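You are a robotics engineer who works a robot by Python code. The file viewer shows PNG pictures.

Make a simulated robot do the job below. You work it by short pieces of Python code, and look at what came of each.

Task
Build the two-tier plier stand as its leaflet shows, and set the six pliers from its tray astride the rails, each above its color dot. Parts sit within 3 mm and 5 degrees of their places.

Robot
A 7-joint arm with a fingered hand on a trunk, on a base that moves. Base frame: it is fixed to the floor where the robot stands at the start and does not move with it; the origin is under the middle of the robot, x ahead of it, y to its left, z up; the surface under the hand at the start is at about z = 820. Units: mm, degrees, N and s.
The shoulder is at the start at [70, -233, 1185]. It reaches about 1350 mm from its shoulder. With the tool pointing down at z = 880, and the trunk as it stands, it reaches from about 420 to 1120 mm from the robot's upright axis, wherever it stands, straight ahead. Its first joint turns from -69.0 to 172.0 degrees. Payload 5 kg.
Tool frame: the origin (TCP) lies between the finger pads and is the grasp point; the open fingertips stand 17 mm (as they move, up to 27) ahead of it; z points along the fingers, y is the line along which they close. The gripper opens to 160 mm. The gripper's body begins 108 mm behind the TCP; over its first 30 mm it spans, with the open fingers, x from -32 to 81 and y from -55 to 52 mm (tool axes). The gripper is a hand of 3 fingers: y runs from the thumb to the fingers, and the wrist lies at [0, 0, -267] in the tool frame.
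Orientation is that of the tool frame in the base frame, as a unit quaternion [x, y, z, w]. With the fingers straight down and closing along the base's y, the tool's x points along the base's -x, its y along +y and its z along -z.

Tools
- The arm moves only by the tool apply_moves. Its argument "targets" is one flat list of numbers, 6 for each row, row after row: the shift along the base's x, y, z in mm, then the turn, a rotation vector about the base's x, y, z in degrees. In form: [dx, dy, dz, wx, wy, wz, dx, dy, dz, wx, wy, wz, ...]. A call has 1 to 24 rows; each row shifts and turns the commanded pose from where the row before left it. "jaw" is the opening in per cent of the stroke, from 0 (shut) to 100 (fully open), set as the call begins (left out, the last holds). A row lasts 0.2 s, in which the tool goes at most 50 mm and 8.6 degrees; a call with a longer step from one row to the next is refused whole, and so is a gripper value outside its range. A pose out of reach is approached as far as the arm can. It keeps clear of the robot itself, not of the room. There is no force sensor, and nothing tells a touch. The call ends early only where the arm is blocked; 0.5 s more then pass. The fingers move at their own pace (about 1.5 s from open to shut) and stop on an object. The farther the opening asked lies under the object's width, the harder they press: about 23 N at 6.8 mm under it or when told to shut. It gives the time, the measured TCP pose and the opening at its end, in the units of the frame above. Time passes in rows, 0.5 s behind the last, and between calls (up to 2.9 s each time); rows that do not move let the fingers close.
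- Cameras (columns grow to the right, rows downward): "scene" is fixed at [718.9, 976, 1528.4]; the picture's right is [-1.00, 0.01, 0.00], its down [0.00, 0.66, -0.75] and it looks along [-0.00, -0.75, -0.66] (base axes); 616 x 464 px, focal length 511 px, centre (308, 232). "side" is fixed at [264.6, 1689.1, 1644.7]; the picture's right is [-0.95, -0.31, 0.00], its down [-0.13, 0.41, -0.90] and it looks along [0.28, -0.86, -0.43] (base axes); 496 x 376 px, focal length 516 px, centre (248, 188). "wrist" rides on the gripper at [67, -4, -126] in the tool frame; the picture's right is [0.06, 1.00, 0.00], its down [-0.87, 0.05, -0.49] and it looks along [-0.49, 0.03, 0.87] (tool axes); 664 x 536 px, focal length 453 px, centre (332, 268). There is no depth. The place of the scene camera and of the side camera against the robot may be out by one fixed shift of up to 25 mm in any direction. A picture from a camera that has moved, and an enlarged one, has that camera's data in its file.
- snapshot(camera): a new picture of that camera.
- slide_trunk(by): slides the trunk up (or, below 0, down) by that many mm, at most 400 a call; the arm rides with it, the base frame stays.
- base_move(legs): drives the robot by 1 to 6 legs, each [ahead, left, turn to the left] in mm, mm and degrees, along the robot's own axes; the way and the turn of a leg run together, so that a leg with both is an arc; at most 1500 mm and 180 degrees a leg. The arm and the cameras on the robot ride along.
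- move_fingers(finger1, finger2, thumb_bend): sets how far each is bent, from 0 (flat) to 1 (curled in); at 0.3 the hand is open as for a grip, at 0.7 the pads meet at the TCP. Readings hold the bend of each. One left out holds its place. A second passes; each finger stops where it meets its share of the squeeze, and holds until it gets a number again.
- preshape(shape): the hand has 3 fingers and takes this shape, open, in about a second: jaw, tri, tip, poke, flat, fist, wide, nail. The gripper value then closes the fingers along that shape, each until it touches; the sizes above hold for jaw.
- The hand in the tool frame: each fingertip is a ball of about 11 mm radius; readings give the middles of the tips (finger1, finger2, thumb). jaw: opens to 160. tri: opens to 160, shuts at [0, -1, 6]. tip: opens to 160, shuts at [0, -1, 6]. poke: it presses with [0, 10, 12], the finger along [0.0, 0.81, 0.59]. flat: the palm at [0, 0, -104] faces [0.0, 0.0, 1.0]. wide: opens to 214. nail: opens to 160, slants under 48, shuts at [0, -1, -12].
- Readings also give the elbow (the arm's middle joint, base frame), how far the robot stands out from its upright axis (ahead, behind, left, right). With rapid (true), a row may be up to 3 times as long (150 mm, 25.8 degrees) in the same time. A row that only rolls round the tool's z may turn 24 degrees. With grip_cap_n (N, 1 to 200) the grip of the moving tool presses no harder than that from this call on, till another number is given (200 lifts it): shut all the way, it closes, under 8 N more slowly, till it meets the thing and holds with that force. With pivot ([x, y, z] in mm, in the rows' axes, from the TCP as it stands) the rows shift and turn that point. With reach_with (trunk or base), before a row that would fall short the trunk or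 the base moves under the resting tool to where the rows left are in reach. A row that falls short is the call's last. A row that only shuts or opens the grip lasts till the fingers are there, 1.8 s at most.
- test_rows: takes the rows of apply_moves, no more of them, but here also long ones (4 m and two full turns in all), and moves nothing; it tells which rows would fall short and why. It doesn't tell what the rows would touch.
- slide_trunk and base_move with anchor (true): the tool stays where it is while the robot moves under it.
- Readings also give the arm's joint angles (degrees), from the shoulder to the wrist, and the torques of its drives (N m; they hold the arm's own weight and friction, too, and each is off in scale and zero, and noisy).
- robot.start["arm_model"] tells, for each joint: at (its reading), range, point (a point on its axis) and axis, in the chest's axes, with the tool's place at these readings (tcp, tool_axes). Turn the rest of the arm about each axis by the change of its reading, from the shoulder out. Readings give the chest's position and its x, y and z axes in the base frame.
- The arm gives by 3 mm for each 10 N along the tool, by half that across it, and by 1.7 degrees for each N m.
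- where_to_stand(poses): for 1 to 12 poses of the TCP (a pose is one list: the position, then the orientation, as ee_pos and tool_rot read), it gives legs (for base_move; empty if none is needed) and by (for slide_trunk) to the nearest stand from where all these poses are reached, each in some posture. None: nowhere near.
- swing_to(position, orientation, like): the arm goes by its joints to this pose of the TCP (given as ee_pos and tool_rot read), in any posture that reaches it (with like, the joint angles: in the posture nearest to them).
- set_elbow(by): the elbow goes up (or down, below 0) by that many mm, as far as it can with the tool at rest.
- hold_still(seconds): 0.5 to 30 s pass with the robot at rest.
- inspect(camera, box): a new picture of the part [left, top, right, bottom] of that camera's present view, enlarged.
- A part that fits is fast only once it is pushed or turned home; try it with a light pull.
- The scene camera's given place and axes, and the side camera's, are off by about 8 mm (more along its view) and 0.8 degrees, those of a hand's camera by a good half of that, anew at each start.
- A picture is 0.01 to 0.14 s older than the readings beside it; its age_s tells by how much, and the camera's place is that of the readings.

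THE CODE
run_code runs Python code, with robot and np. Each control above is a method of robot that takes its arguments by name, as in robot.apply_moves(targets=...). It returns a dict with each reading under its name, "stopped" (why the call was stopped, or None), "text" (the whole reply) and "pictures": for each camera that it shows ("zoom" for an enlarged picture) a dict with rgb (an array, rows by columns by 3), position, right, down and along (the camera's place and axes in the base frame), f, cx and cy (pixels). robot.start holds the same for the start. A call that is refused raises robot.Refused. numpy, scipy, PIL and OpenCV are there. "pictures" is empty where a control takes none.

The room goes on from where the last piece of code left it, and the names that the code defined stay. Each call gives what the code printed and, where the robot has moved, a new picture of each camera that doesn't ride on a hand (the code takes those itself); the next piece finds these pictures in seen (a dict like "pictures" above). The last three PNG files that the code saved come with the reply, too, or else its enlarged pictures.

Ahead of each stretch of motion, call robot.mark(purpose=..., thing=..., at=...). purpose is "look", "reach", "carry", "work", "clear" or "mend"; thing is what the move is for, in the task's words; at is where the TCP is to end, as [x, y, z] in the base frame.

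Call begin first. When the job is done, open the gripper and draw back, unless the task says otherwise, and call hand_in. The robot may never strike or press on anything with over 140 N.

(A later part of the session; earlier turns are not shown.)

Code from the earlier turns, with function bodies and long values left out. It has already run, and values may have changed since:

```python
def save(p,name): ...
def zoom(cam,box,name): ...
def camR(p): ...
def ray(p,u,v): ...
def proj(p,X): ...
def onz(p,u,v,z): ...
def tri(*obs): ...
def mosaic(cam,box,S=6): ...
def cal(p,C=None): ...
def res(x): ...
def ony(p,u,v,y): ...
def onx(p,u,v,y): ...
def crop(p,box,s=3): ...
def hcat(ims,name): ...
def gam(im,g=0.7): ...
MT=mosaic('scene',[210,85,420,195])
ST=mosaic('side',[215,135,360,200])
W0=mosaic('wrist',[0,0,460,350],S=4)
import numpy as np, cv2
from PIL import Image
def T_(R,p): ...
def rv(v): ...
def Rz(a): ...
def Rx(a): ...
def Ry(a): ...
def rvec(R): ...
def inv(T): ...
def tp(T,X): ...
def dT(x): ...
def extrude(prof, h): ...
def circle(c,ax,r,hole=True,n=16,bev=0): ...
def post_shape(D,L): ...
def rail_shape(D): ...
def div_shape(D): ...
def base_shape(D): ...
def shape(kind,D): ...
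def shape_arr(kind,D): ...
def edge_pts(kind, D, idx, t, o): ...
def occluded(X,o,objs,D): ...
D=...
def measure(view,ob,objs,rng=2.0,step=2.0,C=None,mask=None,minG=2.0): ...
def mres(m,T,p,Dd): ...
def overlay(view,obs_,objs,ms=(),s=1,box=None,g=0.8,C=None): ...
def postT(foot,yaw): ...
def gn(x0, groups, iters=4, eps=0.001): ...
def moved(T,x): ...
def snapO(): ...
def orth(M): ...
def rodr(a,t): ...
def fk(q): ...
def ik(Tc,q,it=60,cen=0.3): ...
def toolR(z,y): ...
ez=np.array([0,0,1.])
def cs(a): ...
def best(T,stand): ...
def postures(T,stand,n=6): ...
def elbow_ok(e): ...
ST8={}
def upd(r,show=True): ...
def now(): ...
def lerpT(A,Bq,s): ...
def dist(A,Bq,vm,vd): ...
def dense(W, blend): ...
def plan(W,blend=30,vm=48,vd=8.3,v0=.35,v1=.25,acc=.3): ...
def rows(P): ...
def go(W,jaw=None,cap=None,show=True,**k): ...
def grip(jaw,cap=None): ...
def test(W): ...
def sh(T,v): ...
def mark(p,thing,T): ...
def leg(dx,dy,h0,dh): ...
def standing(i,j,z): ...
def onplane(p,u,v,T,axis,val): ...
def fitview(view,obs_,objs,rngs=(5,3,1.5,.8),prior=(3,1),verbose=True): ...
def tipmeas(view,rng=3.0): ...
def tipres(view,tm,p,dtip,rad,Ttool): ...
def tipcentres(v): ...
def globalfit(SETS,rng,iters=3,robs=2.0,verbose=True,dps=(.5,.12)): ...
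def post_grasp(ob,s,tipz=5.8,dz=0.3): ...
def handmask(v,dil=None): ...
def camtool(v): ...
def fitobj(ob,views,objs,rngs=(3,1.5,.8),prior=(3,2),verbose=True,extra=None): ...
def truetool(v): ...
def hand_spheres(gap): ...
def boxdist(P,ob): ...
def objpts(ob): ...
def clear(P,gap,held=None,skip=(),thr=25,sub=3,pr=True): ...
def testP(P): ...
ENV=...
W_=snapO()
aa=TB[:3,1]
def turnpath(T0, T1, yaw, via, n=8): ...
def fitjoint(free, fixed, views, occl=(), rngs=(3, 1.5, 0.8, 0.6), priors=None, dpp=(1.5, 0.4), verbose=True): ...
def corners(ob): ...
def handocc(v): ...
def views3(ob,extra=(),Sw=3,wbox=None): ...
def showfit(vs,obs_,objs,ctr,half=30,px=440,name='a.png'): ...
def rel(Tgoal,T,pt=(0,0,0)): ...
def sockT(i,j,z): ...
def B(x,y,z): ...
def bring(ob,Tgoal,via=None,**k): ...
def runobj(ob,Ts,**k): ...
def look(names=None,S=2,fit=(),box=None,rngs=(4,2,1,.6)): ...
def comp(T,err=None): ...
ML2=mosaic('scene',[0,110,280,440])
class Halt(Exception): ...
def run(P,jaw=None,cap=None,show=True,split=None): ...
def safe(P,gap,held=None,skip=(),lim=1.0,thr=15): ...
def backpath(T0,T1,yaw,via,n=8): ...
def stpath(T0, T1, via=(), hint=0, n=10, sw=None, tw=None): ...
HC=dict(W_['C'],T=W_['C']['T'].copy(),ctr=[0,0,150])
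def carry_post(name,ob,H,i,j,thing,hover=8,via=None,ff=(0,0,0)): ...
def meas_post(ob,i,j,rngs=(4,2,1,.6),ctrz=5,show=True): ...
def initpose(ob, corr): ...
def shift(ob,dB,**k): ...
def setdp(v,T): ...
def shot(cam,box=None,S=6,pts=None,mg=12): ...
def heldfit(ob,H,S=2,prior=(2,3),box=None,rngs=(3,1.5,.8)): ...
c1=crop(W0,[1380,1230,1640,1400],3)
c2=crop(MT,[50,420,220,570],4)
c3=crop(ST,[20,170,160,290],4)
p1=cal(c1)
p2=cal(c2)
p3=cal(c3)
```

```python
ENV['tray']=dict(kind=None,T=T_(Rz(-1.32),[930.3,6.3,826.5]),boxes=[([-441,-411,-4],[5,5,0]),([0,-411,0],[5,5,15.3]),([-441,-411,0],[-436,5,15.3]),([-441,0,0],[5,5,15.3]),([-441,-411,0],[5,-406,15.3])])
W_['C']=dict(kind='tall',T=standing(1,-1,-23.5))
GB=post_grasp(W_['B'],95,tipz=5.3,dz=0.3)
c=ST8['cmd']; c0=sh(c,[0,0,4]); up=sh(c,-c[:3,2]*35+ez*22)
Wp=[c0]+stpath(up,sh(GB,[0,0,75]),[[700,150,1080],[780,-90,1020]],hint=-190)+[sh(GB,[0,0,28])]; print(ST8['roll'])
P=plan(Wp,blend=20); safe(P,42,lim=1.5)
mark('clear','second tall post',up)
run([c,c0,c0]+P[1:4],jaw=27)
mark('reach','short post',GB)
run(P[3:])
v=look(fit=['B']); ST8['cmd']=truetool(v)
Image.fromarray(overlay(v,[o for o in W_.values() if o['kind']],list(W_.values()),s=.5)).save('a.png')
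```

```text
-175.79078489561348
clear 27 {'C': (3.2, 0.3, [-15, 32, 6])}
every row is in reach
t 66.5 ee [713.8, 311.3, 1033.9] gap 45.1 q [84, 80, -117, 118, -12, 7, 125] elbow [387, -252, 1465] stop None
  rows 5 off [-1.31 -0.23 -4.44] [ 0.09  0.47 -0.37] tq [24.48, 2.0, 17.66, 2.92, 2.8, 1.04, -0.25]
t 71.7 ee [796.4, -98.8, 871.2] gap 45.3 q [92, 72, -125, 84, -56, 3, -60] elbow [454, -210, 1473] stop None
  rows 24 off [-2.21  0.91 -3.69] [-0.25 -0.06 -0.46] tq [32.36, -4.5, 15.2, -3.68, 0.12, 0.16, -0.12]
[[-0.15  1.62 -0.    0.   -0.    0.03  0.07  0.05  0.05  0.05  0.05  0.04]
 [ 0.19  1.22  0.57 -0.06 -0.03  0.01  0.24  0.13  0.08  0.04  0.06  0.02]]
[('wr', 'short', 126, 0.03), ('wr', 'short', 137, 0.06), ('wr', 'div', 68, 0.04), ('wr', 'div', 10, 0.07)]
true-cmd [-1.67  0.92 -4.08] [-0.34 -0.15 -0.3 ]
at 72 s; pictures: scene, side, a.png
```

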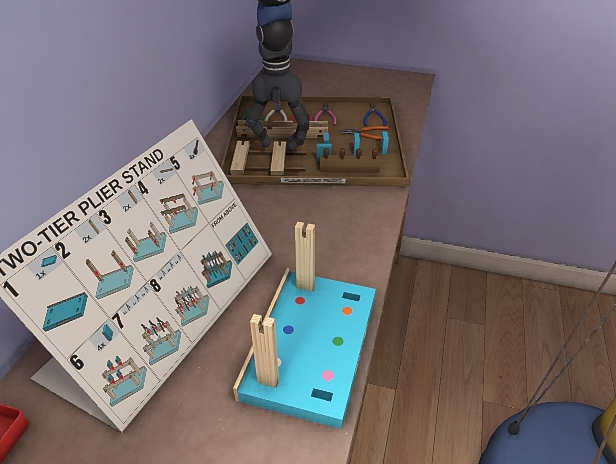

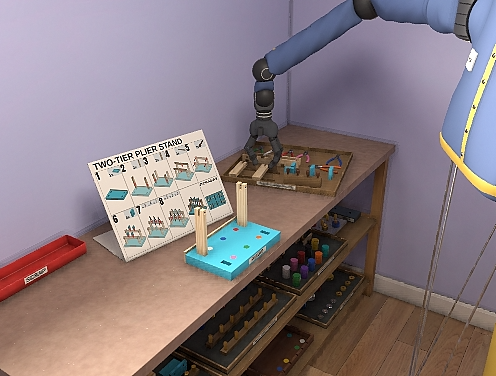

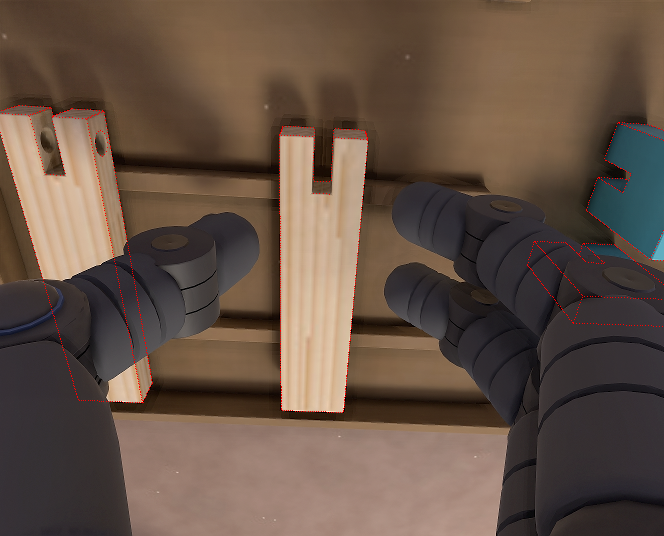

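```python
cc=crop(v,[200,250,1100,750],1.4); Image.fromarray(gam(cc['rgb'],.6)).save('a.png')
cm=crop(shot('scene',[225,135,310,180]),[0,0,510,270],2.4); Image.fromarray(gam(cm['rgb'],.6)).save('b.png')
```

```text
at 72 s; pictures: a.png, b.png
```

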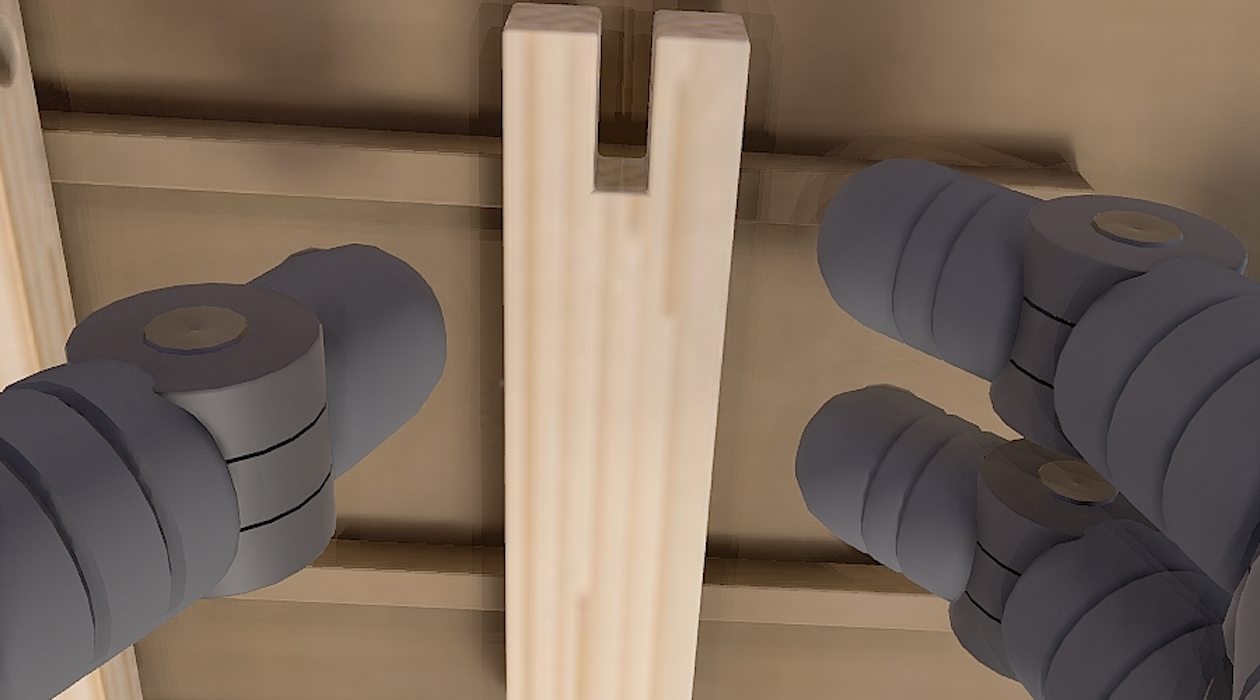

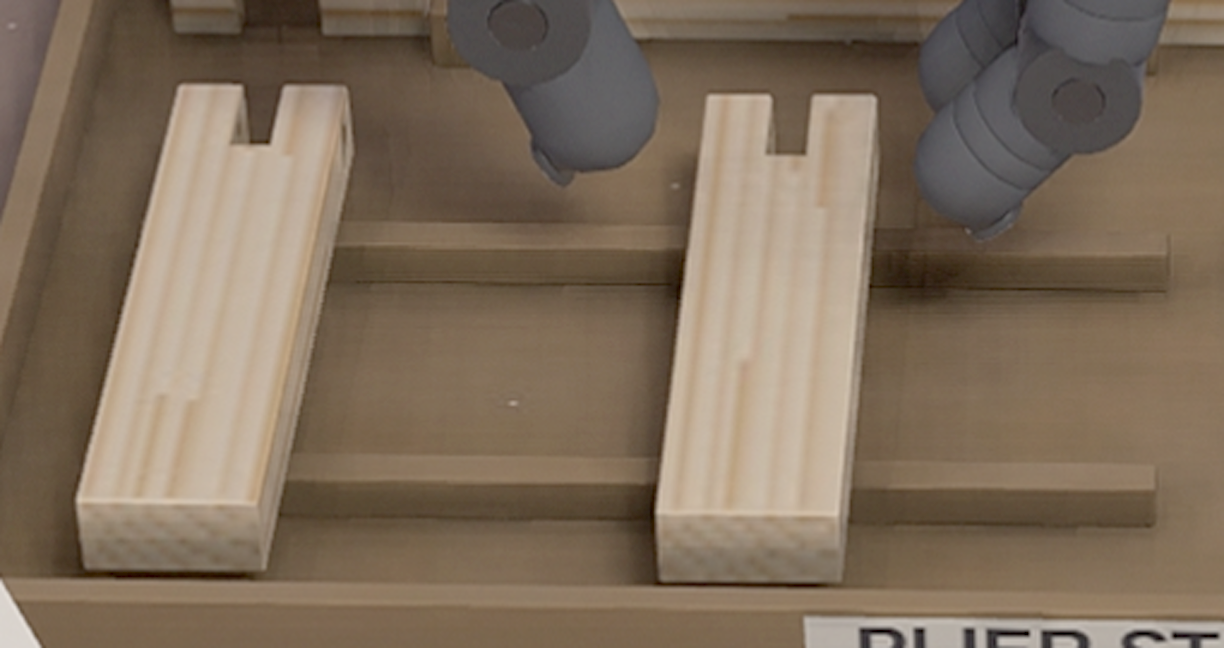

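```python
Ti=inv(W_['B']['T'])
for uv in[(450,152),(450,205),(450,571),(450,608)]: print(tp(Ti,onz(cal(cc),*uv,834.5)))
for uv in[(600,225),(600,250),(600,457),(600,484)]: print(tp(Ti,onz(cal(cm),*uv,834.5)))
print(tp(Ti,onz(cal(cm),600,285,826.5)))
```

```text
[ 23.44  -6.79 109.06]
[ 23.64  -6.79 101.39]
[25.32 -6.8  37.75]
[25.52 -6.8  30.04]
[ 32.8   -6.79 108.09]
[ 32.2   -6.79 100.05]
[27.41 -6.8  36.3 ]
[26.81 -6.8  28.33]
[ 32.74 -14.79 101.41]
at 72 s; pictures: none, as the robot has not moved
```

```python
ENV['spacers']=dict(kind=None,T=T_(Rz(-1.32),[800.8,-4.3,826.5]),boxes=[([-68,-108,0],[115,-100,8]),([-68,-36,0],[115,-28,8])])
def post_grasp2(ob,s,al,dz):
    T=ob['T']; c_,s_=cs(al); R=toolR(-T[:3,1]*c_-T[:3,2]*s_,-T[:3,0]); return T_(R,tp(T,[-0.5,dz,s])-R[:,2]*5.3)
GB=post_grasp2(W_['B'],75.5,5,.6)
P=plan([ST8['cmd'],sh(GB,[0,0,14]),GB],blend=8,vm=16,v1=.3); safe(P,45,lim=.5)
mark('reach','short post',GB)
run(P); grip(0)
def after_grip(name,fixed,ctr,S=2):
    ob=dict(W_[name],T=W_[name]['T'].copy(),ctr=ctr)
    v=shot('wrist',S=S); fitjoint([ob],[W_[k] for k in fixed],[v],priors=[(2,2)],dpp=(2.5,.4))
    ST8['cmd']=truetool(v); H=inv(truetool(v))@ob['T']; print('tips in its frame',tp(inv(H),ST8['r']['fingertips']))
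    Image.fromarray(overlay(v,[ob]+[W_[k] for k in fixed],[ob],s=.5)).save('a.png'); return ob,H
HB,H=after_grip('B',['Dp','d1','d2'],[0,0,75])
```

```text
clear 5 {'B': (8.1, 3.7, [0, -34, 5]), 'spacers': (0.7, 5.0, [15, 34, 6]), 'tray': (2.4, 5.0, [15, 34, 6]), 'table': (6.5, 5.0, [15, 34, 6])}
every row is in reach
t 73.1 ee [799.6, -79.6, 847.3] gap 45.3 q [88, 71, -124, 82, -52, 8, -62] elbow [458, -204, 1459] stop None
  rows 5 off [ 0.88 -0.55  0.13] [0.02 0.2  0.24] tq [32.23, 0.0, 14.04, -2.57, 0.53, 0.43, -0.3]
t 74.4 ee [799.7, -79.3, 847.5] gap 27.8 q [88, 71, -124, 82, -52, 8, -62] elbow [458, -204, 1459] stop None
  tips [[14.4, 21.7, 6.5], [-15.2, 21.4, 6.3], [0.4, -26.3, 4.6]] [0.65, 0.64, 0.62]
[[ 1.93  0.07  0.    0.12 -0.24  0.85  0.12  0.06  0.17  0.15  0.27  0.06]
 [ 0.01 -0.73  0.14  0.08  0.17  0.03  0.44  0.25  0.18  0.11  0.11  0.05]]
[('wr', 'short', 124, 0.04), ('wr', 'short', 69, 0.05), ('wr', 'div', 6, 0.06), ('wr', 'div', 41, 0.05)]
tips in its frame [[-23.7   -1.46  89.92]
 [-23.04   1.23  60.45]
 [ 24.48   1.2   76.67]]
at 74 s; pictures: scene, side, a.png
```

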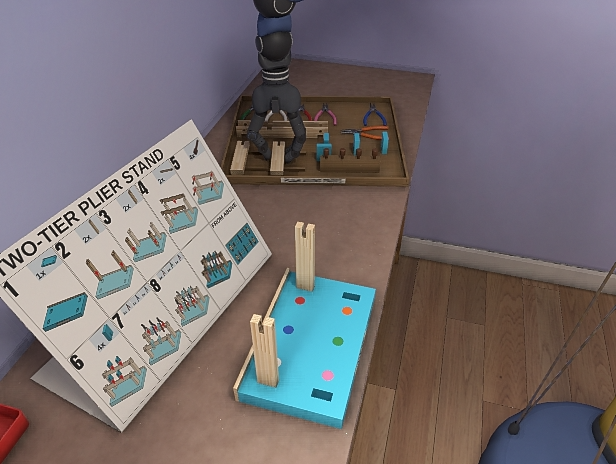

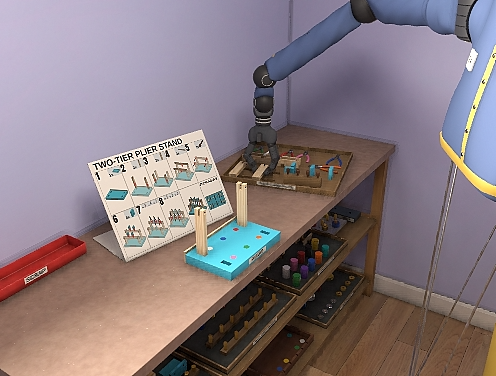

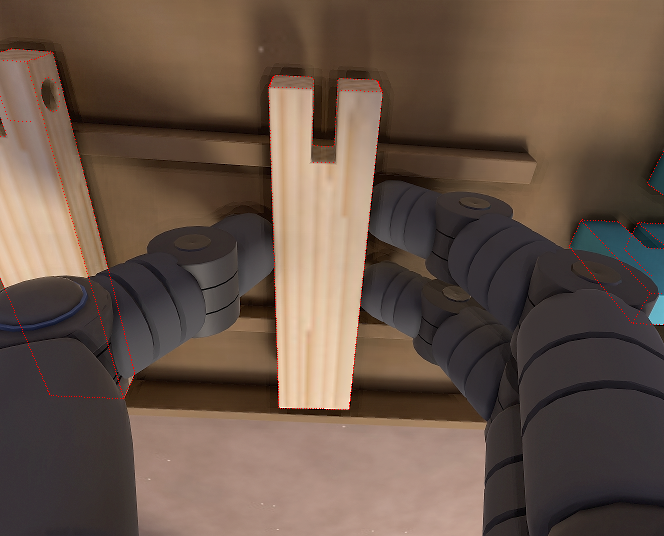

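```python
H=carry_post('B',HB,H,-1,1,'short post',hover=6,via=[[680,-60,1030],[590,380,1030]],ff=(-.5,1.5,0))
d,a,vs=meas_post(HB,-1,1,rngs=(5,3,1.5,.8,.6))
```

```text
roll 195.17318356494656
clear 30 {'table': (6.7, 0.0, [15, 24, 6]), 'held-table': (11.9, 0.0), 'tray': (2.6, 0.0, [15, 24, 6]), 'held-tray': (7.8, 0.0), 'spacers': (0.6, 0.0, [15, 24, 6]), 'held-spacers': (-0.1, 0.0), 'held-C': (-1.0, 21.3), 'held-base': (7.0, 30.0)}
every row is in reach
Traceback (most recent call last):
  File "code56", line 2, in <module>
    H=carry_post('B',HB,H,-1,1,'short post',hover=6,via=[[680,-60,1030],[590,380,1030]],ff=(-.5,1.5,0))
  File "code41", line 7, in carry_post
    safe(P,26,(ob,H),lim=-2); assert min([v[0] for v in clear(P[3:],26,(ob,H),pr=False).values()]+[9])>4
                                     ^^^^^^^^^^^^^^^^^^^^^^^^^^^^^^^^^^^^^^^^^^^^^^^^^^^^^^^^^^^^^^^^^^^
AssertionError
at 74 s; pictures: scene, side
```

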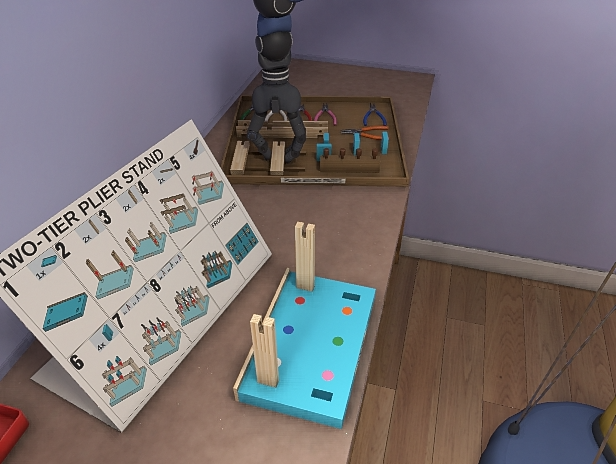

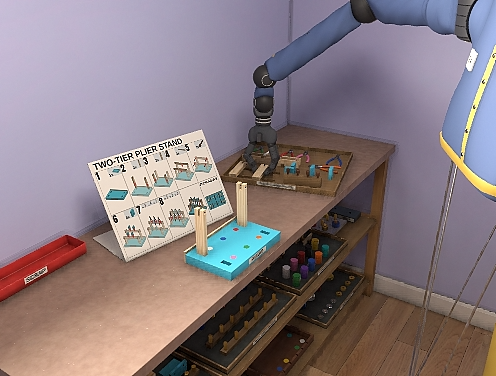

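```python
def carry_post(name,ob,H,i,j,thing,hover=8,via=None,ff=(0,0,0),lim=12):
    W_.pop(name,None); c=ST8['cmd']; PL=sh(standing(i,j,hover)@inv(H),ff)
    up=sh(c,[0,0,60]); top=sh(PL,[0,0,22])
    P=plan([c]+stpath(up,top,via,hint=190)+[PL],blend=25); print('roll',ST8['roll'])
    safe(P,26,(ob,H),lim=-2); o=clear(P[3:-2],26,(ob,H),thr=40); assert min([v[0] for v in o.values()]+[99])>lim
    mark('carry',thing,standing(i,j,-23.6)@inv(H))
    k=max(4,len(P)-25); run(P[:k+1],show=False)
    H2,v=heldfit(ob,H,box=[200,50,480,536]); assert np.linalg.norm(rvec(H2[:3,:3]@H[:3,:3].T))<2.5
    run(P[k:]); ob['T']=ST8['cmd']@H2; return H2
H=carry_post('B',HB,H,-1,1,'short post',hover=6,via=[[660,-40,1030],[500,300,1030]],ff=(-.5,1.5,0))
d,a,vs=meas_post(HB,-1,1,rngs=(5,3,1.5,.8,.6))
```

```text
roll 195.17318356494656
clear 30 {'table': (6.7, 0.0, [15, 24, 6]), 'held-table': (11.9, 0.0), 'tray': (2.6, 0.0, [15, 24, 6]), 'held-tray': (7.8, 0.0), 'spacers': (0.6, 0.0, [15, 24, 6]), 'held-spacers': (-0.1, 0.0), 'held-base': (7.0, 30.0)}
every row is in reach
clear 25 {'held-C': (36.5, 19.3), 'C': (21.7, 24.7, [-15, 35, -147]), 'held-base': (31.4, 25.0), 'A': (30.5, 25.0, [15, 40, -14])}
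fit [-0.86  0.72 -0.1   0.03 -1.27  0.03] sd [0.04 0.09 0.17 0.18 0.2  0.06] [('wrist', 121, 0.07)]
in hand: moved [-0.16  1.09  0.25] turned [ 1.03 -0.63 -0.39]
t 82.1 ee [704.3, 573.5, 932.4] gap 26.7 q [57, 50, -114, 101, 35, 11, 150] elbow [529, -63, 1270] stop None
  rows 24 off [-0.45 -1.18  0.35] [-0.29  0.45  0.28] tq [36.6, 11.24, 17.46, 5.87, 3.48, 1.53, -0.12]
[[ 0.93 -3.7   0.67  0.18  0.23  0.26  0.03  0.04  0.06  0.05  0.02  0.15]
 [ 2.24 -2.86 -0.13 -0.05 -0.07 -0.1   0.15  0.2   0.23  0.07  0.03  0.05]]
[('sc', 'short', 172, 0.05), ('si', 'short', 172, 0.12), ('wr', 'short', 50, 0.02), ('wr', 'base', 65, 0.03)]
from its place (back,left,up): [ 2.41 -2.54  6.48] turn [-0.51 -0.03  1.33]
true-cmd [ 1.49 -3.    0.73]
at 82 s; pictures: scene, side, a.png
```

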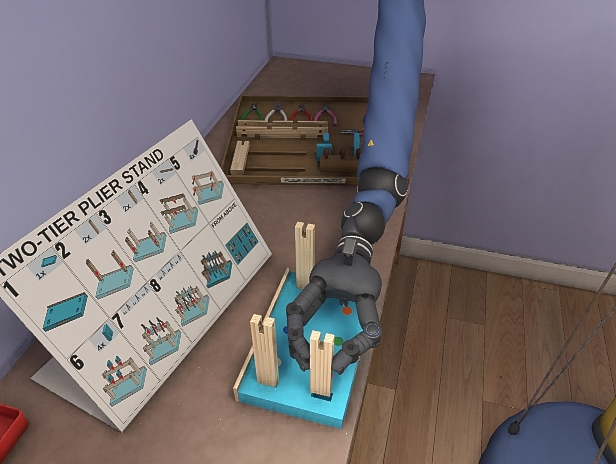

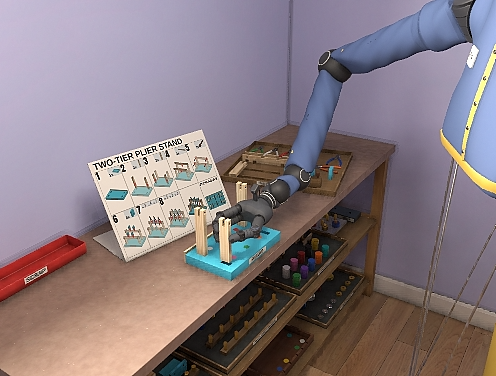

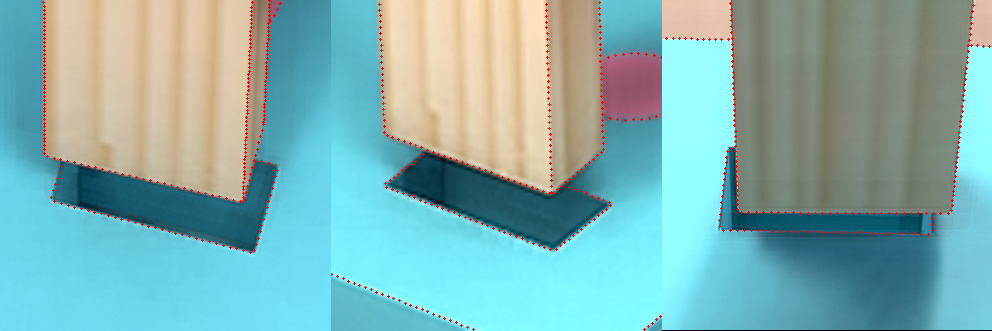

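```python
def insert_post(ob,i,j):
    bring(ob,standing(i,j,2.3),vm=5,vd=1.5,show=False)
    d,a,vs=meas_post(ob,i,j,rngs=(3,1.5,.8,.6))
    for k in range(2):
        if np.abs(d[:2]).max()<.8 and abs(a[2])<.9: break
        bring(ob,standing(i,j,2.0),vm=3,vd=1,show=False); d,a,vs=meas_post(ob,i,j,rngs=(3,1.5,.8,.6))
    assert np.abs(d[:2]).max()<.8
    v_=-(W_['base']['T'][:3,:2]@d[:2])*.8
    runobj(ob,[sh(ob['T'],v_+[0,0,z-d[2]]) for z in(min(1.5,d[2]),0.5,-0.7,-2.2,-4)])
    d,a,vs=meas_post(ob,i,j)
    assert d[2]<-1.5
    runobj(ob,[standing(i,j,z) for z in(d[2]-3,-12,-18,-22,-25,-26.5)])
    c=ST8['cmd'].copy(); ob['T']=standing(i,j,-23.6)
    d,a,vs=meas_post(ob,i,j,ctrz=90); ST8['cmd']=c
insert_post(HB,-1,1)
```

```text
[[ 0.59  0.08 -1.29  0.08 -0.27  0.01  0.03  0.04  0.06  0.05  0.02  0.16]
 [ 1.03 -1.06  0.49 -0.11 -0.05 -0.16  0.14  0.17  0.21  0.07  0.03  0.05]]
[('sc', 'short', 170, 0.05), ('si', 'short', 171, 0.1), ('wr', 'short', 45, 0.02), ('wr', 'base', 57, 0.02)]
from its place (back,left,up): [0.63 0.29 1.01] turn [ 0.15 -0.24  0.01]
true-cmd [ 0.31 -0.02 -1.35]
t 84.4 ee [702.5, 576.1, 923.3] gap 26.6 q [55, 49, -113, 100, 36, 11, 149] elbow [528, -62, 1254] stop None
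  rows 5 off [-1.61  2.07  1.1 ] [-0.06  0.06 -0.03] tq [35.83, 11.05, 16.36, 6.35, 3.8, 1.47, -0.06]
[[-0.33  0.04  0.25 -0.07 -0.06  0.01  0.03  0.12  0.1   0.09  0.02  0.2 ]
 [ 1.36 -2.    0.76 -0.08 -0.11 -0.13  0.13  0.18  0.26  0.08  0.03  0.04]]
[('sc', 'short', 151, 0.04), ('si', 'short', 150, 0.1), ('wr', 'short', 35, 0.02), ('wr', 'base', 45, 0.02)]
from its place (back,left,up): [-0.17 -0.01 -3.75] turn [ 0.1  -0.31  0.02]
true-cmd [-0.45  0.02  0.27]
t 85.8 ee [702.2, 575.9, 902.8] gap 26.6 q [54, 48, -113, 97, 37, 12, 150] elbow [526, -52, 1245] stop None
  rows 6 off [-2.07  1.88  3.07] [0.26 0.18 0.12] tq [31.65, 10.98, 12.46, 5.44, 1.26, 0.46, -0.36]
[[-0.2  -0.01  0.08 -0.37  0.09  0.01  0.04  0.15  0.09  0.11  0.03  0.2 ]
 [ 0.6  -1.6  -0.8  -0.2  -0.06 -0.13  0.14  0.15  0.24  0.08  0.03  0.05]]
[('sc', 'short', 137, 0.06), ('si', 'short', 129, 0.14), ('wr', 'short', 31, 0.03), ('wr', 'base', 40, 0.02)]
from its place (back,left,up): [ -0.19  -0.2  -23.52] turn [-0.38 -0.01  0.01]
true-cmd [-0.12  0.41  2.72]
at 86 s; pictures: scene, side, a.png
```

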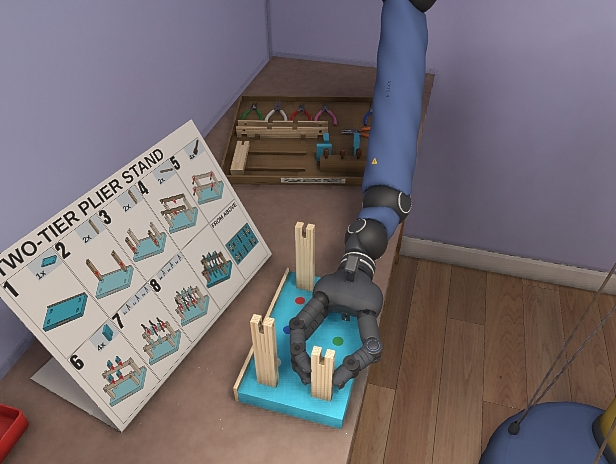

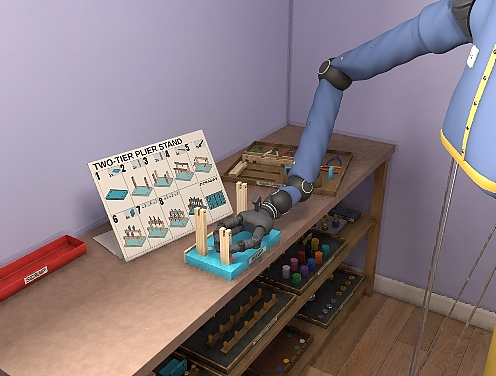

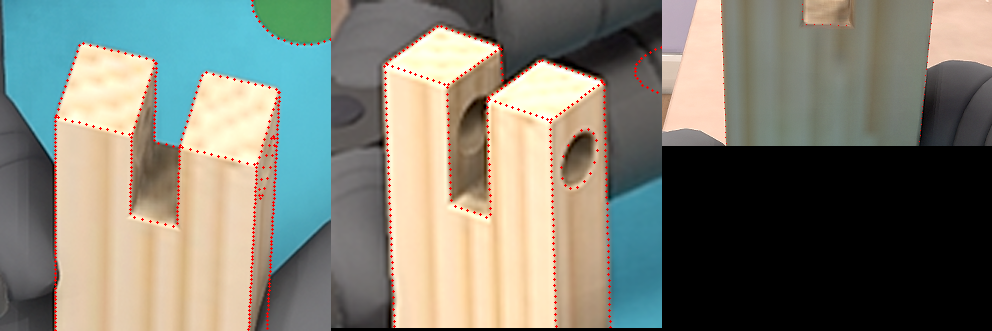

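```python
W_['B']=dict(kind='short',T=standing(-1,1,-23.6))
def post_grasp2(ob,s,al,dz,dx=0):
    T=ob['T']; c_,s_=cs(al); R=toolR(-T[:3,1]*c_-T[:3,2]*s_,-T[:3,0]); return T_(R,tp(T,[-0.5+dx,dz,s])-R[:,2]*5.3)
GD=post_grasp2(W_['Dp'],75.5,5,.8,-2.6)
c=ST8['cmd']; c0=sh(c,[0,0,3]); up=sh(c,-aa*40+ez*35)
Wp=[c0]+stpath(up,sh(GD,[0,0,80]),[[520,300,1040],[720,-40,1040]],hint=-190)+[sh(GD,[2,-3,30])]; print(ST8['roll'])
P=plan(Wp,blend=20); safe(P,38,lim=1.5); o=clear(P[3:-2],38,thr=40); assert min([v[0] for v in o.values()]+[99])>12
mark('clear','short post',up)
k=max(3,len(P)-25)
run([c,c0]+P[1:k+1],jaw=24.5,show=False)
mark('reach','last short post',GD)
run(P[k:])
v=look(); ST8['cmd']=truetool(v); print(ST8['r']['fingertips'])
Image.fromarray(overlay(v,[o for o in W_.values() if o['kind']],list(W_.values()),s=.5)).save('a.png')
```

```text
-195.81649508630903
clear 30 {'A': (13.9, 0.0, [15, 46, -14]), 'B': (4.4, 0.3, [0, -31, 5])}
every row is in reach
clear 25 {'C': (16.0, 2.0, [-15, 58, -54])}
t 93.6 ee [890.2, -83.4, 877.3] gap 39.5 q [86, 64, -120, 69, -56, 14, -65] elbow [510, -160, 1455] stop None
  rows 24 off [-1.42  1.92 -0.04] [ 0.26 -0.02 -0.03] tq [37.29, 0.36, 14.22, -5.21, 0.24, 0.62, -0.47]
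[[-0.35  1.02  0.11 -0.02  0.08 -0.08  0.6   0.33  0.37  0.13  0.21  0.03]]
[('wr', 'short', 126, 0.03)]
true-cmd [-1.65  1.78  0.55] [ 0.03 -0.08 -0.14]
[[15.3, 29.1, 7.2], [-14.5, 30.8, 5.5], [-0.2, -31.7, 5.4]]
at 94 s; pictures: scene, side, a.png
```

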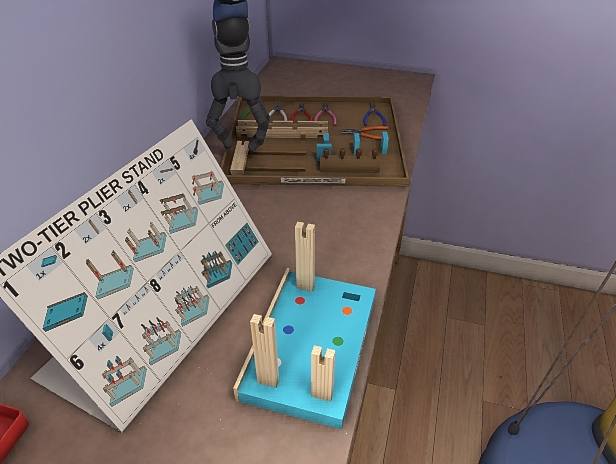

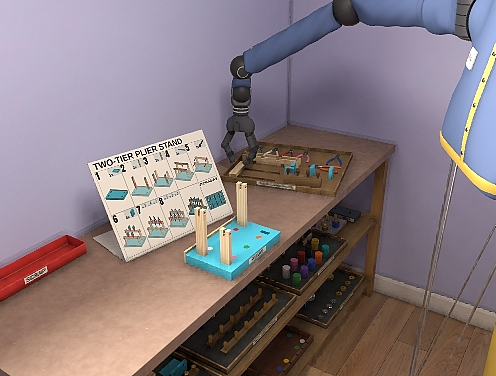

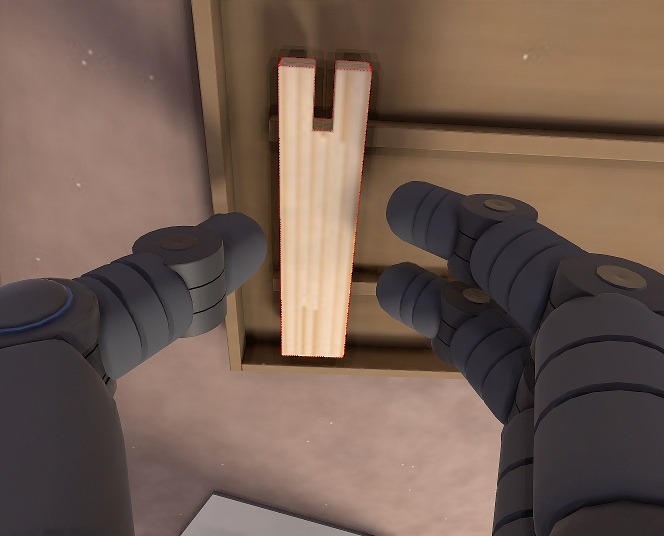

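```python
ob=W_['Dp']
G1=post_grasp2(ob,75.5,5,10,-4.3); G2=post_grasp2(ob,75.5,5,5.5,-8.7); GD=post_grasp2(ob,75.5,5,.9,-9.5)
P=plan([ST8['cmd'],sh(G1,[0,0,8]),G1,G2,GD],blend=[5,2,2],vm=7,v0=.7,v1=.4); safe(P,39.5,skip=['Dp'],lim=0)
run(P); grip(0)
W_['Dp']['T']=sh(ob['T'],-9.5*ob['T'][:3,0])
ob=dict(W_['Dp'],ctr=[0,0,75]); v=shot('wrist',S=2); ob['T']=truetool(v)@H
fitobj(ob,[v],[ob],rngs=(5,3,1.5,.8)); H=inv(truetool(v))@ob['T']; print('tips in its frame',tp(inv(H),ST8['r']['fingertips'])); HD_=ob
Image.fromarray(overlay(v,[ob],[ob],s=.5)).save('a.png')
```

```text
clear 6 {'tray': (1.5, 6.0, [0, -34, -1]), 'spacers': (0.2, 6.0, [15, 31, 6]), 'table': (6.8, 6.0, [15, 31, 6])}
every row is in reach
t 95.1 ee [884.1, -80.8, 847.1] gap 39.5 q [84, 63, -119, 68, -54, 14, -65] elbow [513, -152, 1440] stop None
  rows 6 off [ 1.38  1.35 -0.34] [ 0.26 -0.02 -0.03] tq [38.82, 2.83, 14.47, -3.75, 0.24, 0.6, -0.28]
t 96.2 ee [884.2, -80.9, 847.2] gap 27.4 q [84, 63, -119, 68, -54, 14, -65] elbow [513, -152, 1440] stop None
  tips [[15.4, 21.7, 6.0], [-14.9, 23.0, 6.2], [0.1, -23.8, 3.6]] [0.64, 0.64, 0.63]
fit [ 0.05 -0.13  0.55 -0.53  0.26 -0.23] sd [0.02 0.06 0.16 0.11 0.24 0.03] [('wrist', 128, 0.03)]
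tips in its frame [[-22.71  -1.02  91.  ]
 [-23.57   1.31  60.77]
 [ 23.05   1.6   76.53]]
at 96 s; pictures: scene, side, a.png
```

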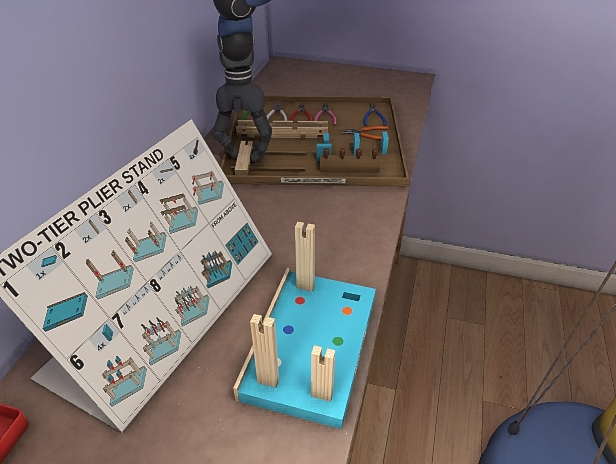

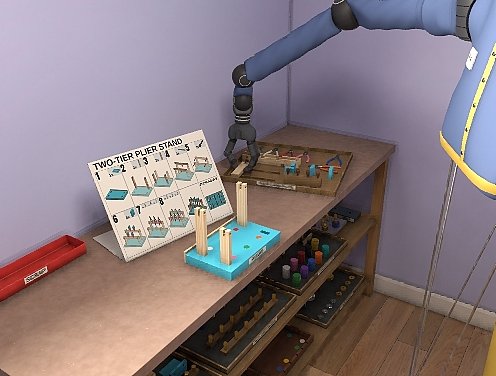

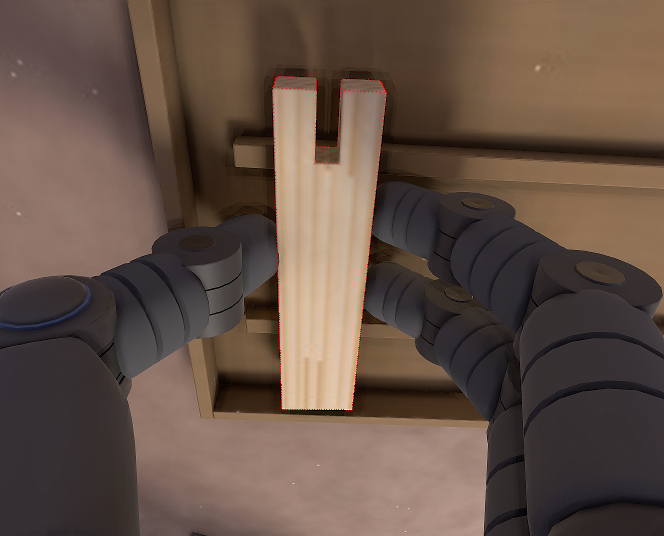

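```python
H=carry_post('Dp',HD_,H,-1,-1,'last short post',hover=6,via=[[760,-80,1030],[590,200,1010]],ff=(-1,2.5,0))
d,a,vs=meas_post(HD_,-1,-1,rngs=(5,3,1.5,.8,.6))
assert np.abs(d[:2]).max()<6 and np.abs(a).max()<3
insert_post(HD_,-1,-1)
```

```text
roll 195.3626421593233
clear 30 {'table': (6.8, 0.0, [15, 24, 6]), 'held-table': (12.0, 0.0), 'tray': (2.7, 0.0, [15, 24, 6]), 'held-tray': (7.9, 0.0), 'spacers': (0.2, 0.0, [15, 24, 6]), 'held-spacers': (0.0, 0.0), 'held-base': (7.0, 30.0)}
every row is in reach
clear 25 {'held-base': (30.7, 25.0), 'C': (23.8, 25.0, [15, 40, -14])}
fit [-0.5   0.56 -0.35  0.62 -0.55  0.02] sd [0.04 0.1  0.18 0.19 0.22 0.07] [('wrist', 132, 0.06)]
in hand: moved [-0.12  0.67  0.47] turned [ 0.14 -0.8  -0.14]
t 103.1 ee [648.1, 386.7, 932.0] gap 26.6 q [53, 65, -117, 105, 39, 24, 148] elbow [441, -184, 1324] stop None
  rows 24 off [-0.39  2.19 -0.13] [ 0.06 -0.01 -0.12] tq [25.27, 19.1, 12.9, 6.48, 3.17, 1.46, -0.26]
[[ 1.53 -0.26  0.11  0.93 -0.53 -0.39  0.03  0.05  0.06  0.06  0.02  0.19]
 [ 0.6  -0.54  0.4  -0.01  0.03 -0.21  0.07  0.09  0.18  0.04  0.02  0.01]]
[('sc', 'short', 161, 0.06), ('si', 'short', 168, 0.08), ('wr', 'short', 44, 0.02), ('wr', 'base', 81, 0.03), ('wr', 'tall', 17, 0.05)]
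from its place (back,left,up): [0.81 2.04 5.95] turn [ 0.23 -0.36 -0.23]
true-cmd [ 1.4  -0.63  0.02]
[[-0.22  0.01  0.44 -0.42  0.06 -0.31  0.03  0.04  0.06  0.06  0.02  0.18]
 [ 1.63 -1.05  0.07  0.15 -0.01 -0.2   0.07  0.08  0.18  0.04  0.02  0.01]]
[('sc', 'short', 176, 0.05), ('si', 'short', 167, 0.07), ('wr', 'short', 51, 0.01), ('wr', 'base', 80, 0.05), ('wr', 'tall', 17, 0.04)]
from its place (back,left,up): [-0.2  -0.2   2.74] turn [-0.42 -0.06 -0.31]
true-cmd [-0.22  0.37  0.45]
t 105.2 ee [647.4, 383.3, 923.4] gap 26.6 q [52, 65, -117, 104, 39, 24, 148] elbow [441, -182, 1318] stop None
  rows 5 off [-1.69  0.52  1.17] [0.01 0.11 0.12] tq [25.12, 18.57, 13.6, 6.02, 3.45, 1.43, -0.06]
[[-0.2  -0.39 -0.07  0.04 -0.02 -0.2   0.04  0.15  0.1   0.12  0.03  0.24]
 [ 0.76 -0.97  0.03  0.05 -0.05 -0.21  0.07  0.08  0.23  0.04  0.03  0.01]]
[('sc', 'short', 154, 0.07), ('si', 'short', 148, 0.12), ('wr', 'short', 38, 0.02), ('wr', 'base', 69, 0.02), ('wr', 'tall', 16, 0.05)]
from its place (back,left,up): [-0.12 -0.45 -4.07] turn [-0.38 -0.07 -0.51]
true-cmd [-0.26 -0.52 -0.09]
t 106.6 ee [648.5, 384.2, 902.4] gap 26.6 q [51, 63, -117, 101, 41, 25, 149] elbow [447, -170, 1305] stop None
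  rows 6 off [-0.57  2.06  2.74] [ 0.08  0.03 -0.04] tq [21.9, 17.38, 9.45, 4.18, 1.81, 0.37, -0.16]
[[-0.1  -0.3  -0.09 -0.31  0.17 -0.03  0.05  0.2   0.09  0.14  0.03  0.23]
 [ 1.47 -2.03  0.2   0.01 -0.   -0.15  0.07  0.09  0.22  0.05  0.03  0.02]]
[('sc', 'short', 126, 0.06), ('si', 'short', 126, 0.13), ('wr', 'short', 30, 0.03), ('wr', 'base', 84, 0.03), ('wr', 'tall', 10, 0.03)]
from its place (back,left,up): [ -0.04  -0.44 -23.69] turn [-0.35  0.08 -0.03]
true-cmd [0.16 0.02 2.57]
at 107 s; pictures: scene, side, a.png
```

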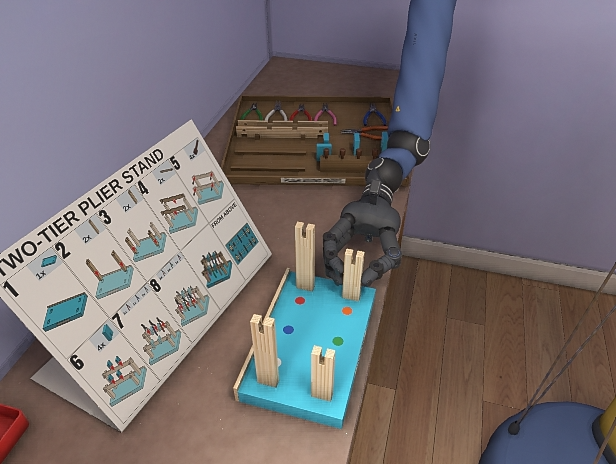

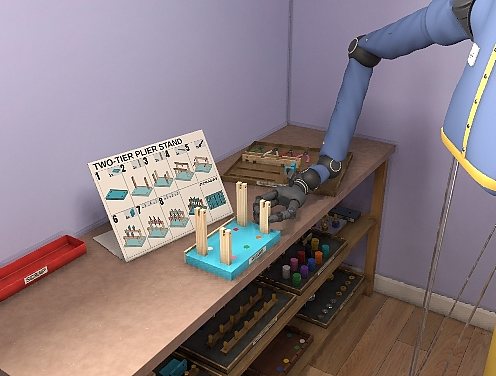

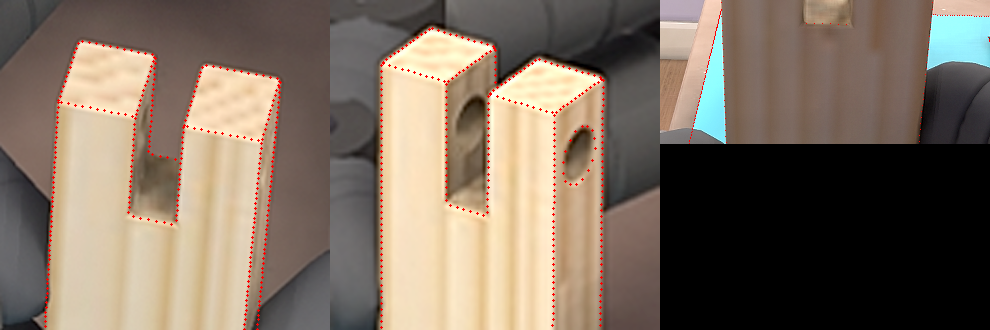

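```python
W_['Dp']=dict(kind='short',T=standing(-1,-1,-23.6))
def rail_grasp(ob,depth,dy=0,lean=0):
    T=ob['T']; R=toolR(-T[:3,2],T[:3,1])@Rx(lean); return T_(R,tp(T,[0,dy,D['rh']-depth])-R@np.array([0,-.5,5.5]))
GR=rail_grasp(W_['R1'],4.5)
c=ST8['cmd']; c0=sh(c,[0,0,3]); up=sh(c,-aa*40+ez*35)
Wp=[c0]+stpath(up,sh(GR,[0,0,70]),[[610,200,1010],[760,-120,1000]],hint=-100)+[sh(GR,[0,0,28])]; print(ST8['roll'])
P=plan(Wp,blend=20); safe(P,38,lim=1.5); o=clear(P[3:-2],38,thr=40); assert min([v[0] for v in o.values()]+[99])>12
mark('clear','last short post',up)
k=4
run([c,c0]+P[1:k+1],jaw=24.5,show=False)
mark('reach','rail',GR)
run(P[k:],jaw=11)
v=look(); ST8['cmd']=truetool(v); print(ST8['r']['fingertips'])
posts=[W_[k] for k in('A','C','B','Dp')]
def meas_static(names,rngs=(3,1.5,.8,.6)):
    obs_=[W_[k] for k in names]; pts=np.concatenate([corners(o) for o in obs_]+[corners(W_['base'])])
    vs=[shot('scene',pts=pts),shot('side',pts=pts)]
    fitjoint([W_['base']],[],vs,occl=[o for k,o in W_.items() if k!='base'],rngs=(1,.6),priors=[[1,1,.02,.01,.01,.5]])
    fitjoint(obs_,[W_['base']],vs,occl=[o for k,o in W_.items() if k!='base' and k not in names],rngs=rngs,verbose=False); return vs
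for o in posts: o['ctr']=[0,0,12]
vs2=meas_static(['A','C','B','Dp'])
for k,(i,j) in dict(A=(1,1),C=(1,-1),B=(-1,1),Dp=(-1,-1)).items():
    L=D['L1'] if i>0 else D['L2']; print(k,end=' '); rel(standing(i,j,-23.6),W_[k]['T'],[0,0,L-10])
vd=shot('side',pts=tp(ST8['cmd'],[[0,-70,-110],[0,70,-110],[0,0,40]]))
hcat([overlay(v,[o for o in W_.values() if o['kind']],list(W_.values()),s=.5),vd['rgb']],'a.png')
```

```text
-106.574846760073
clear 21 {'C': (13.9, 0.0, [15, 46, -14]), 'Dp': (4.1, 0.3, [-15, 30, 6]), 'R2': (13.1, 21.0, [0, -31, 5])}
every row is in reach
clear 16 {}
t 112.2 ee [793.9, -188.2, 884.5] gap 16.4 q [78, 76, -108, 76, -61, 3, 18] elbow [418, -233, 1456] stop None
  rows 17 off [-1.64  0.85 -0.3 ] [-0.05 -0.01 -0.28] tq [28.7, 7.32, 16.11, -3.03, 0.0, 0.29, -0.14]
[[ 1.08  0.54 -0.37 -0.18  0.22 -0.06  0.24  0.26  0.25  0.09  0.08  0.02]]
[('wr', 'rail', 132, 0.05), ('wr', 'rail', 177, 0.07)]
true-cmd [-2.18  1.36 -0.59] [-0.43  0.2  -0.19]
[[14.8, 19.2, 5.8], [-14.4, 19.2, 7.6], [0.0, -19.9, 5.0]]
[[-0.07  0.01 -0.   -0.    0.    0.03  0.03  0.04  0.02  0.01  0.01  0.02]]
[('sc', 'base', 365, 0.06), ('si', 'base', 362, 0.06)]
A from its place (back,left,up): [0.03 0.29 0.05] turn [-0.07 -0.04  0.32]
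C from its place (back,left,up): [0.02 0.23 0.16] turn [-0.24 -0.06  0.74]
B from its place (back,left,up): [-0.01  0.06  0.08] turn [-0.    0.01 -0.09]
Dp from its place (back,left,up): [-0.29  0.28  0.26] turn [-0.19 -0.04 -0.07]
at 112 s; pictures: scene, side, a.png
```

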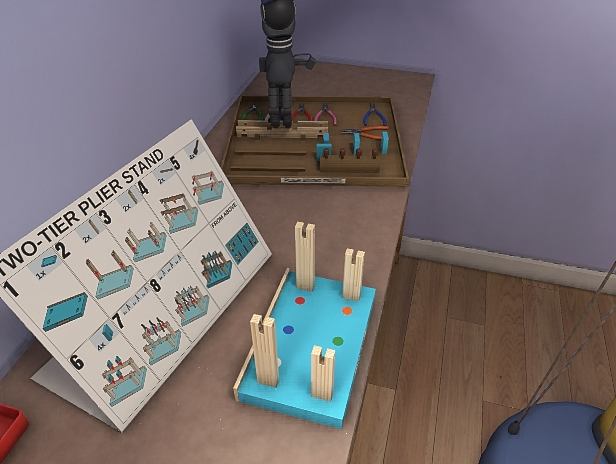

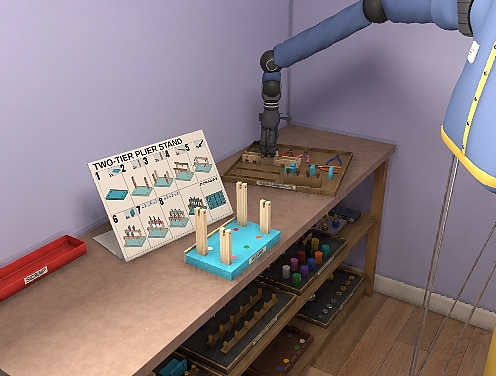

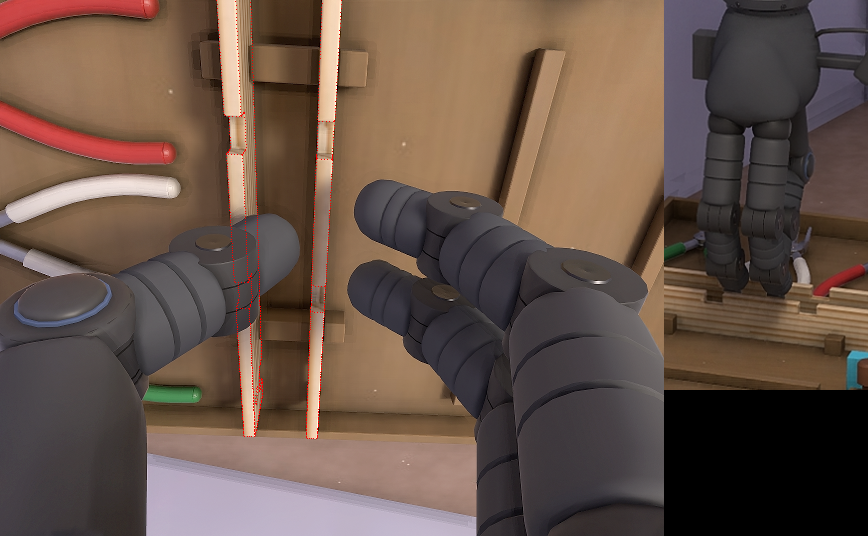

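```python
Tt=truetool(v); p=cal(v)
print('thumb joints',onplane(p,426,486,Tt,0,11.8),onplane(p,128,590,Tt,0,16),'finger',onplane(p,928,404,Tt,0,26.8),onplane(p,1172,546,Tt,0,28.5))
GR=rail_grasp(W_['R1'],4.2,dy=.7)
P=plan([ST8['cmd'],sh(GR,[0,0,16]),GR],blend=5,vm=10,v0=.5,v1=.3); safe(P,9,lim=-3)
run(P,jaw=6.5); print(ST8['r']['fingertips'])
v=look(); ST8['cmd']=truetool(v); print('tips in rail frame',tp(inv(W_['R1']['T'])@truetool(v),ST8['r']['fingertips']))
Image.fromarray(overlay(v,[o for o in W_.values() if o['kind']],list(W_.values()),s=1,box=[200,200,1100,800])).save('a.png')
```

```text
thumb joints [ 11.8  -32.24 -15.98] [ 16.   -55.25 -50.9 ] finger [ 26.8   37.17 -13.27] [ 28.5   50.67 -53.66]
clear 5 {'R1': (1.4, 5.0, [0, -16, 5]), 'R2': (-0.6, 5.0, [0, -23, -6]), 'tray': (13.5, 5.0, [-15, 16, 6])}
every row is in reach
t 113.8 ee [796.9, -188.0, 857.8] gap 10.6 q [75, 74, -108, 74, -58, 4, 18] elbow [426, -221, 1445] stop None
  rows 5 off [1.34 0.35 0.71] [ 0.41 -0.01  0.18] tq [29.69, 10.6, 14.91, -3.48, 0.05, 0.67, -0.28]
[[14.2, 16.2, 5.9], [-15.1, 16.1, 6.2], [0.0, -17.1, 5.1]]
[[-0.41  4.86 -6.08 -1.4  -0.3  -0.03  0.29  0.23  0.25  0.1   0.13  0.02]]
[('wr', 'rail', 128, 0.1), ('wr', 'rail', 169, 0.27)]
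true-cmd [ 1.4   1.12 -5.52] [-1.19 -0.39  0.16]
tips in rail frame [[-12.83  18.4   18.77]
 [ 16.47  18.38  18.68]
 [  1.46 -14.84  20.36]]
at 114 s; pictures: scene, side, a.png
```

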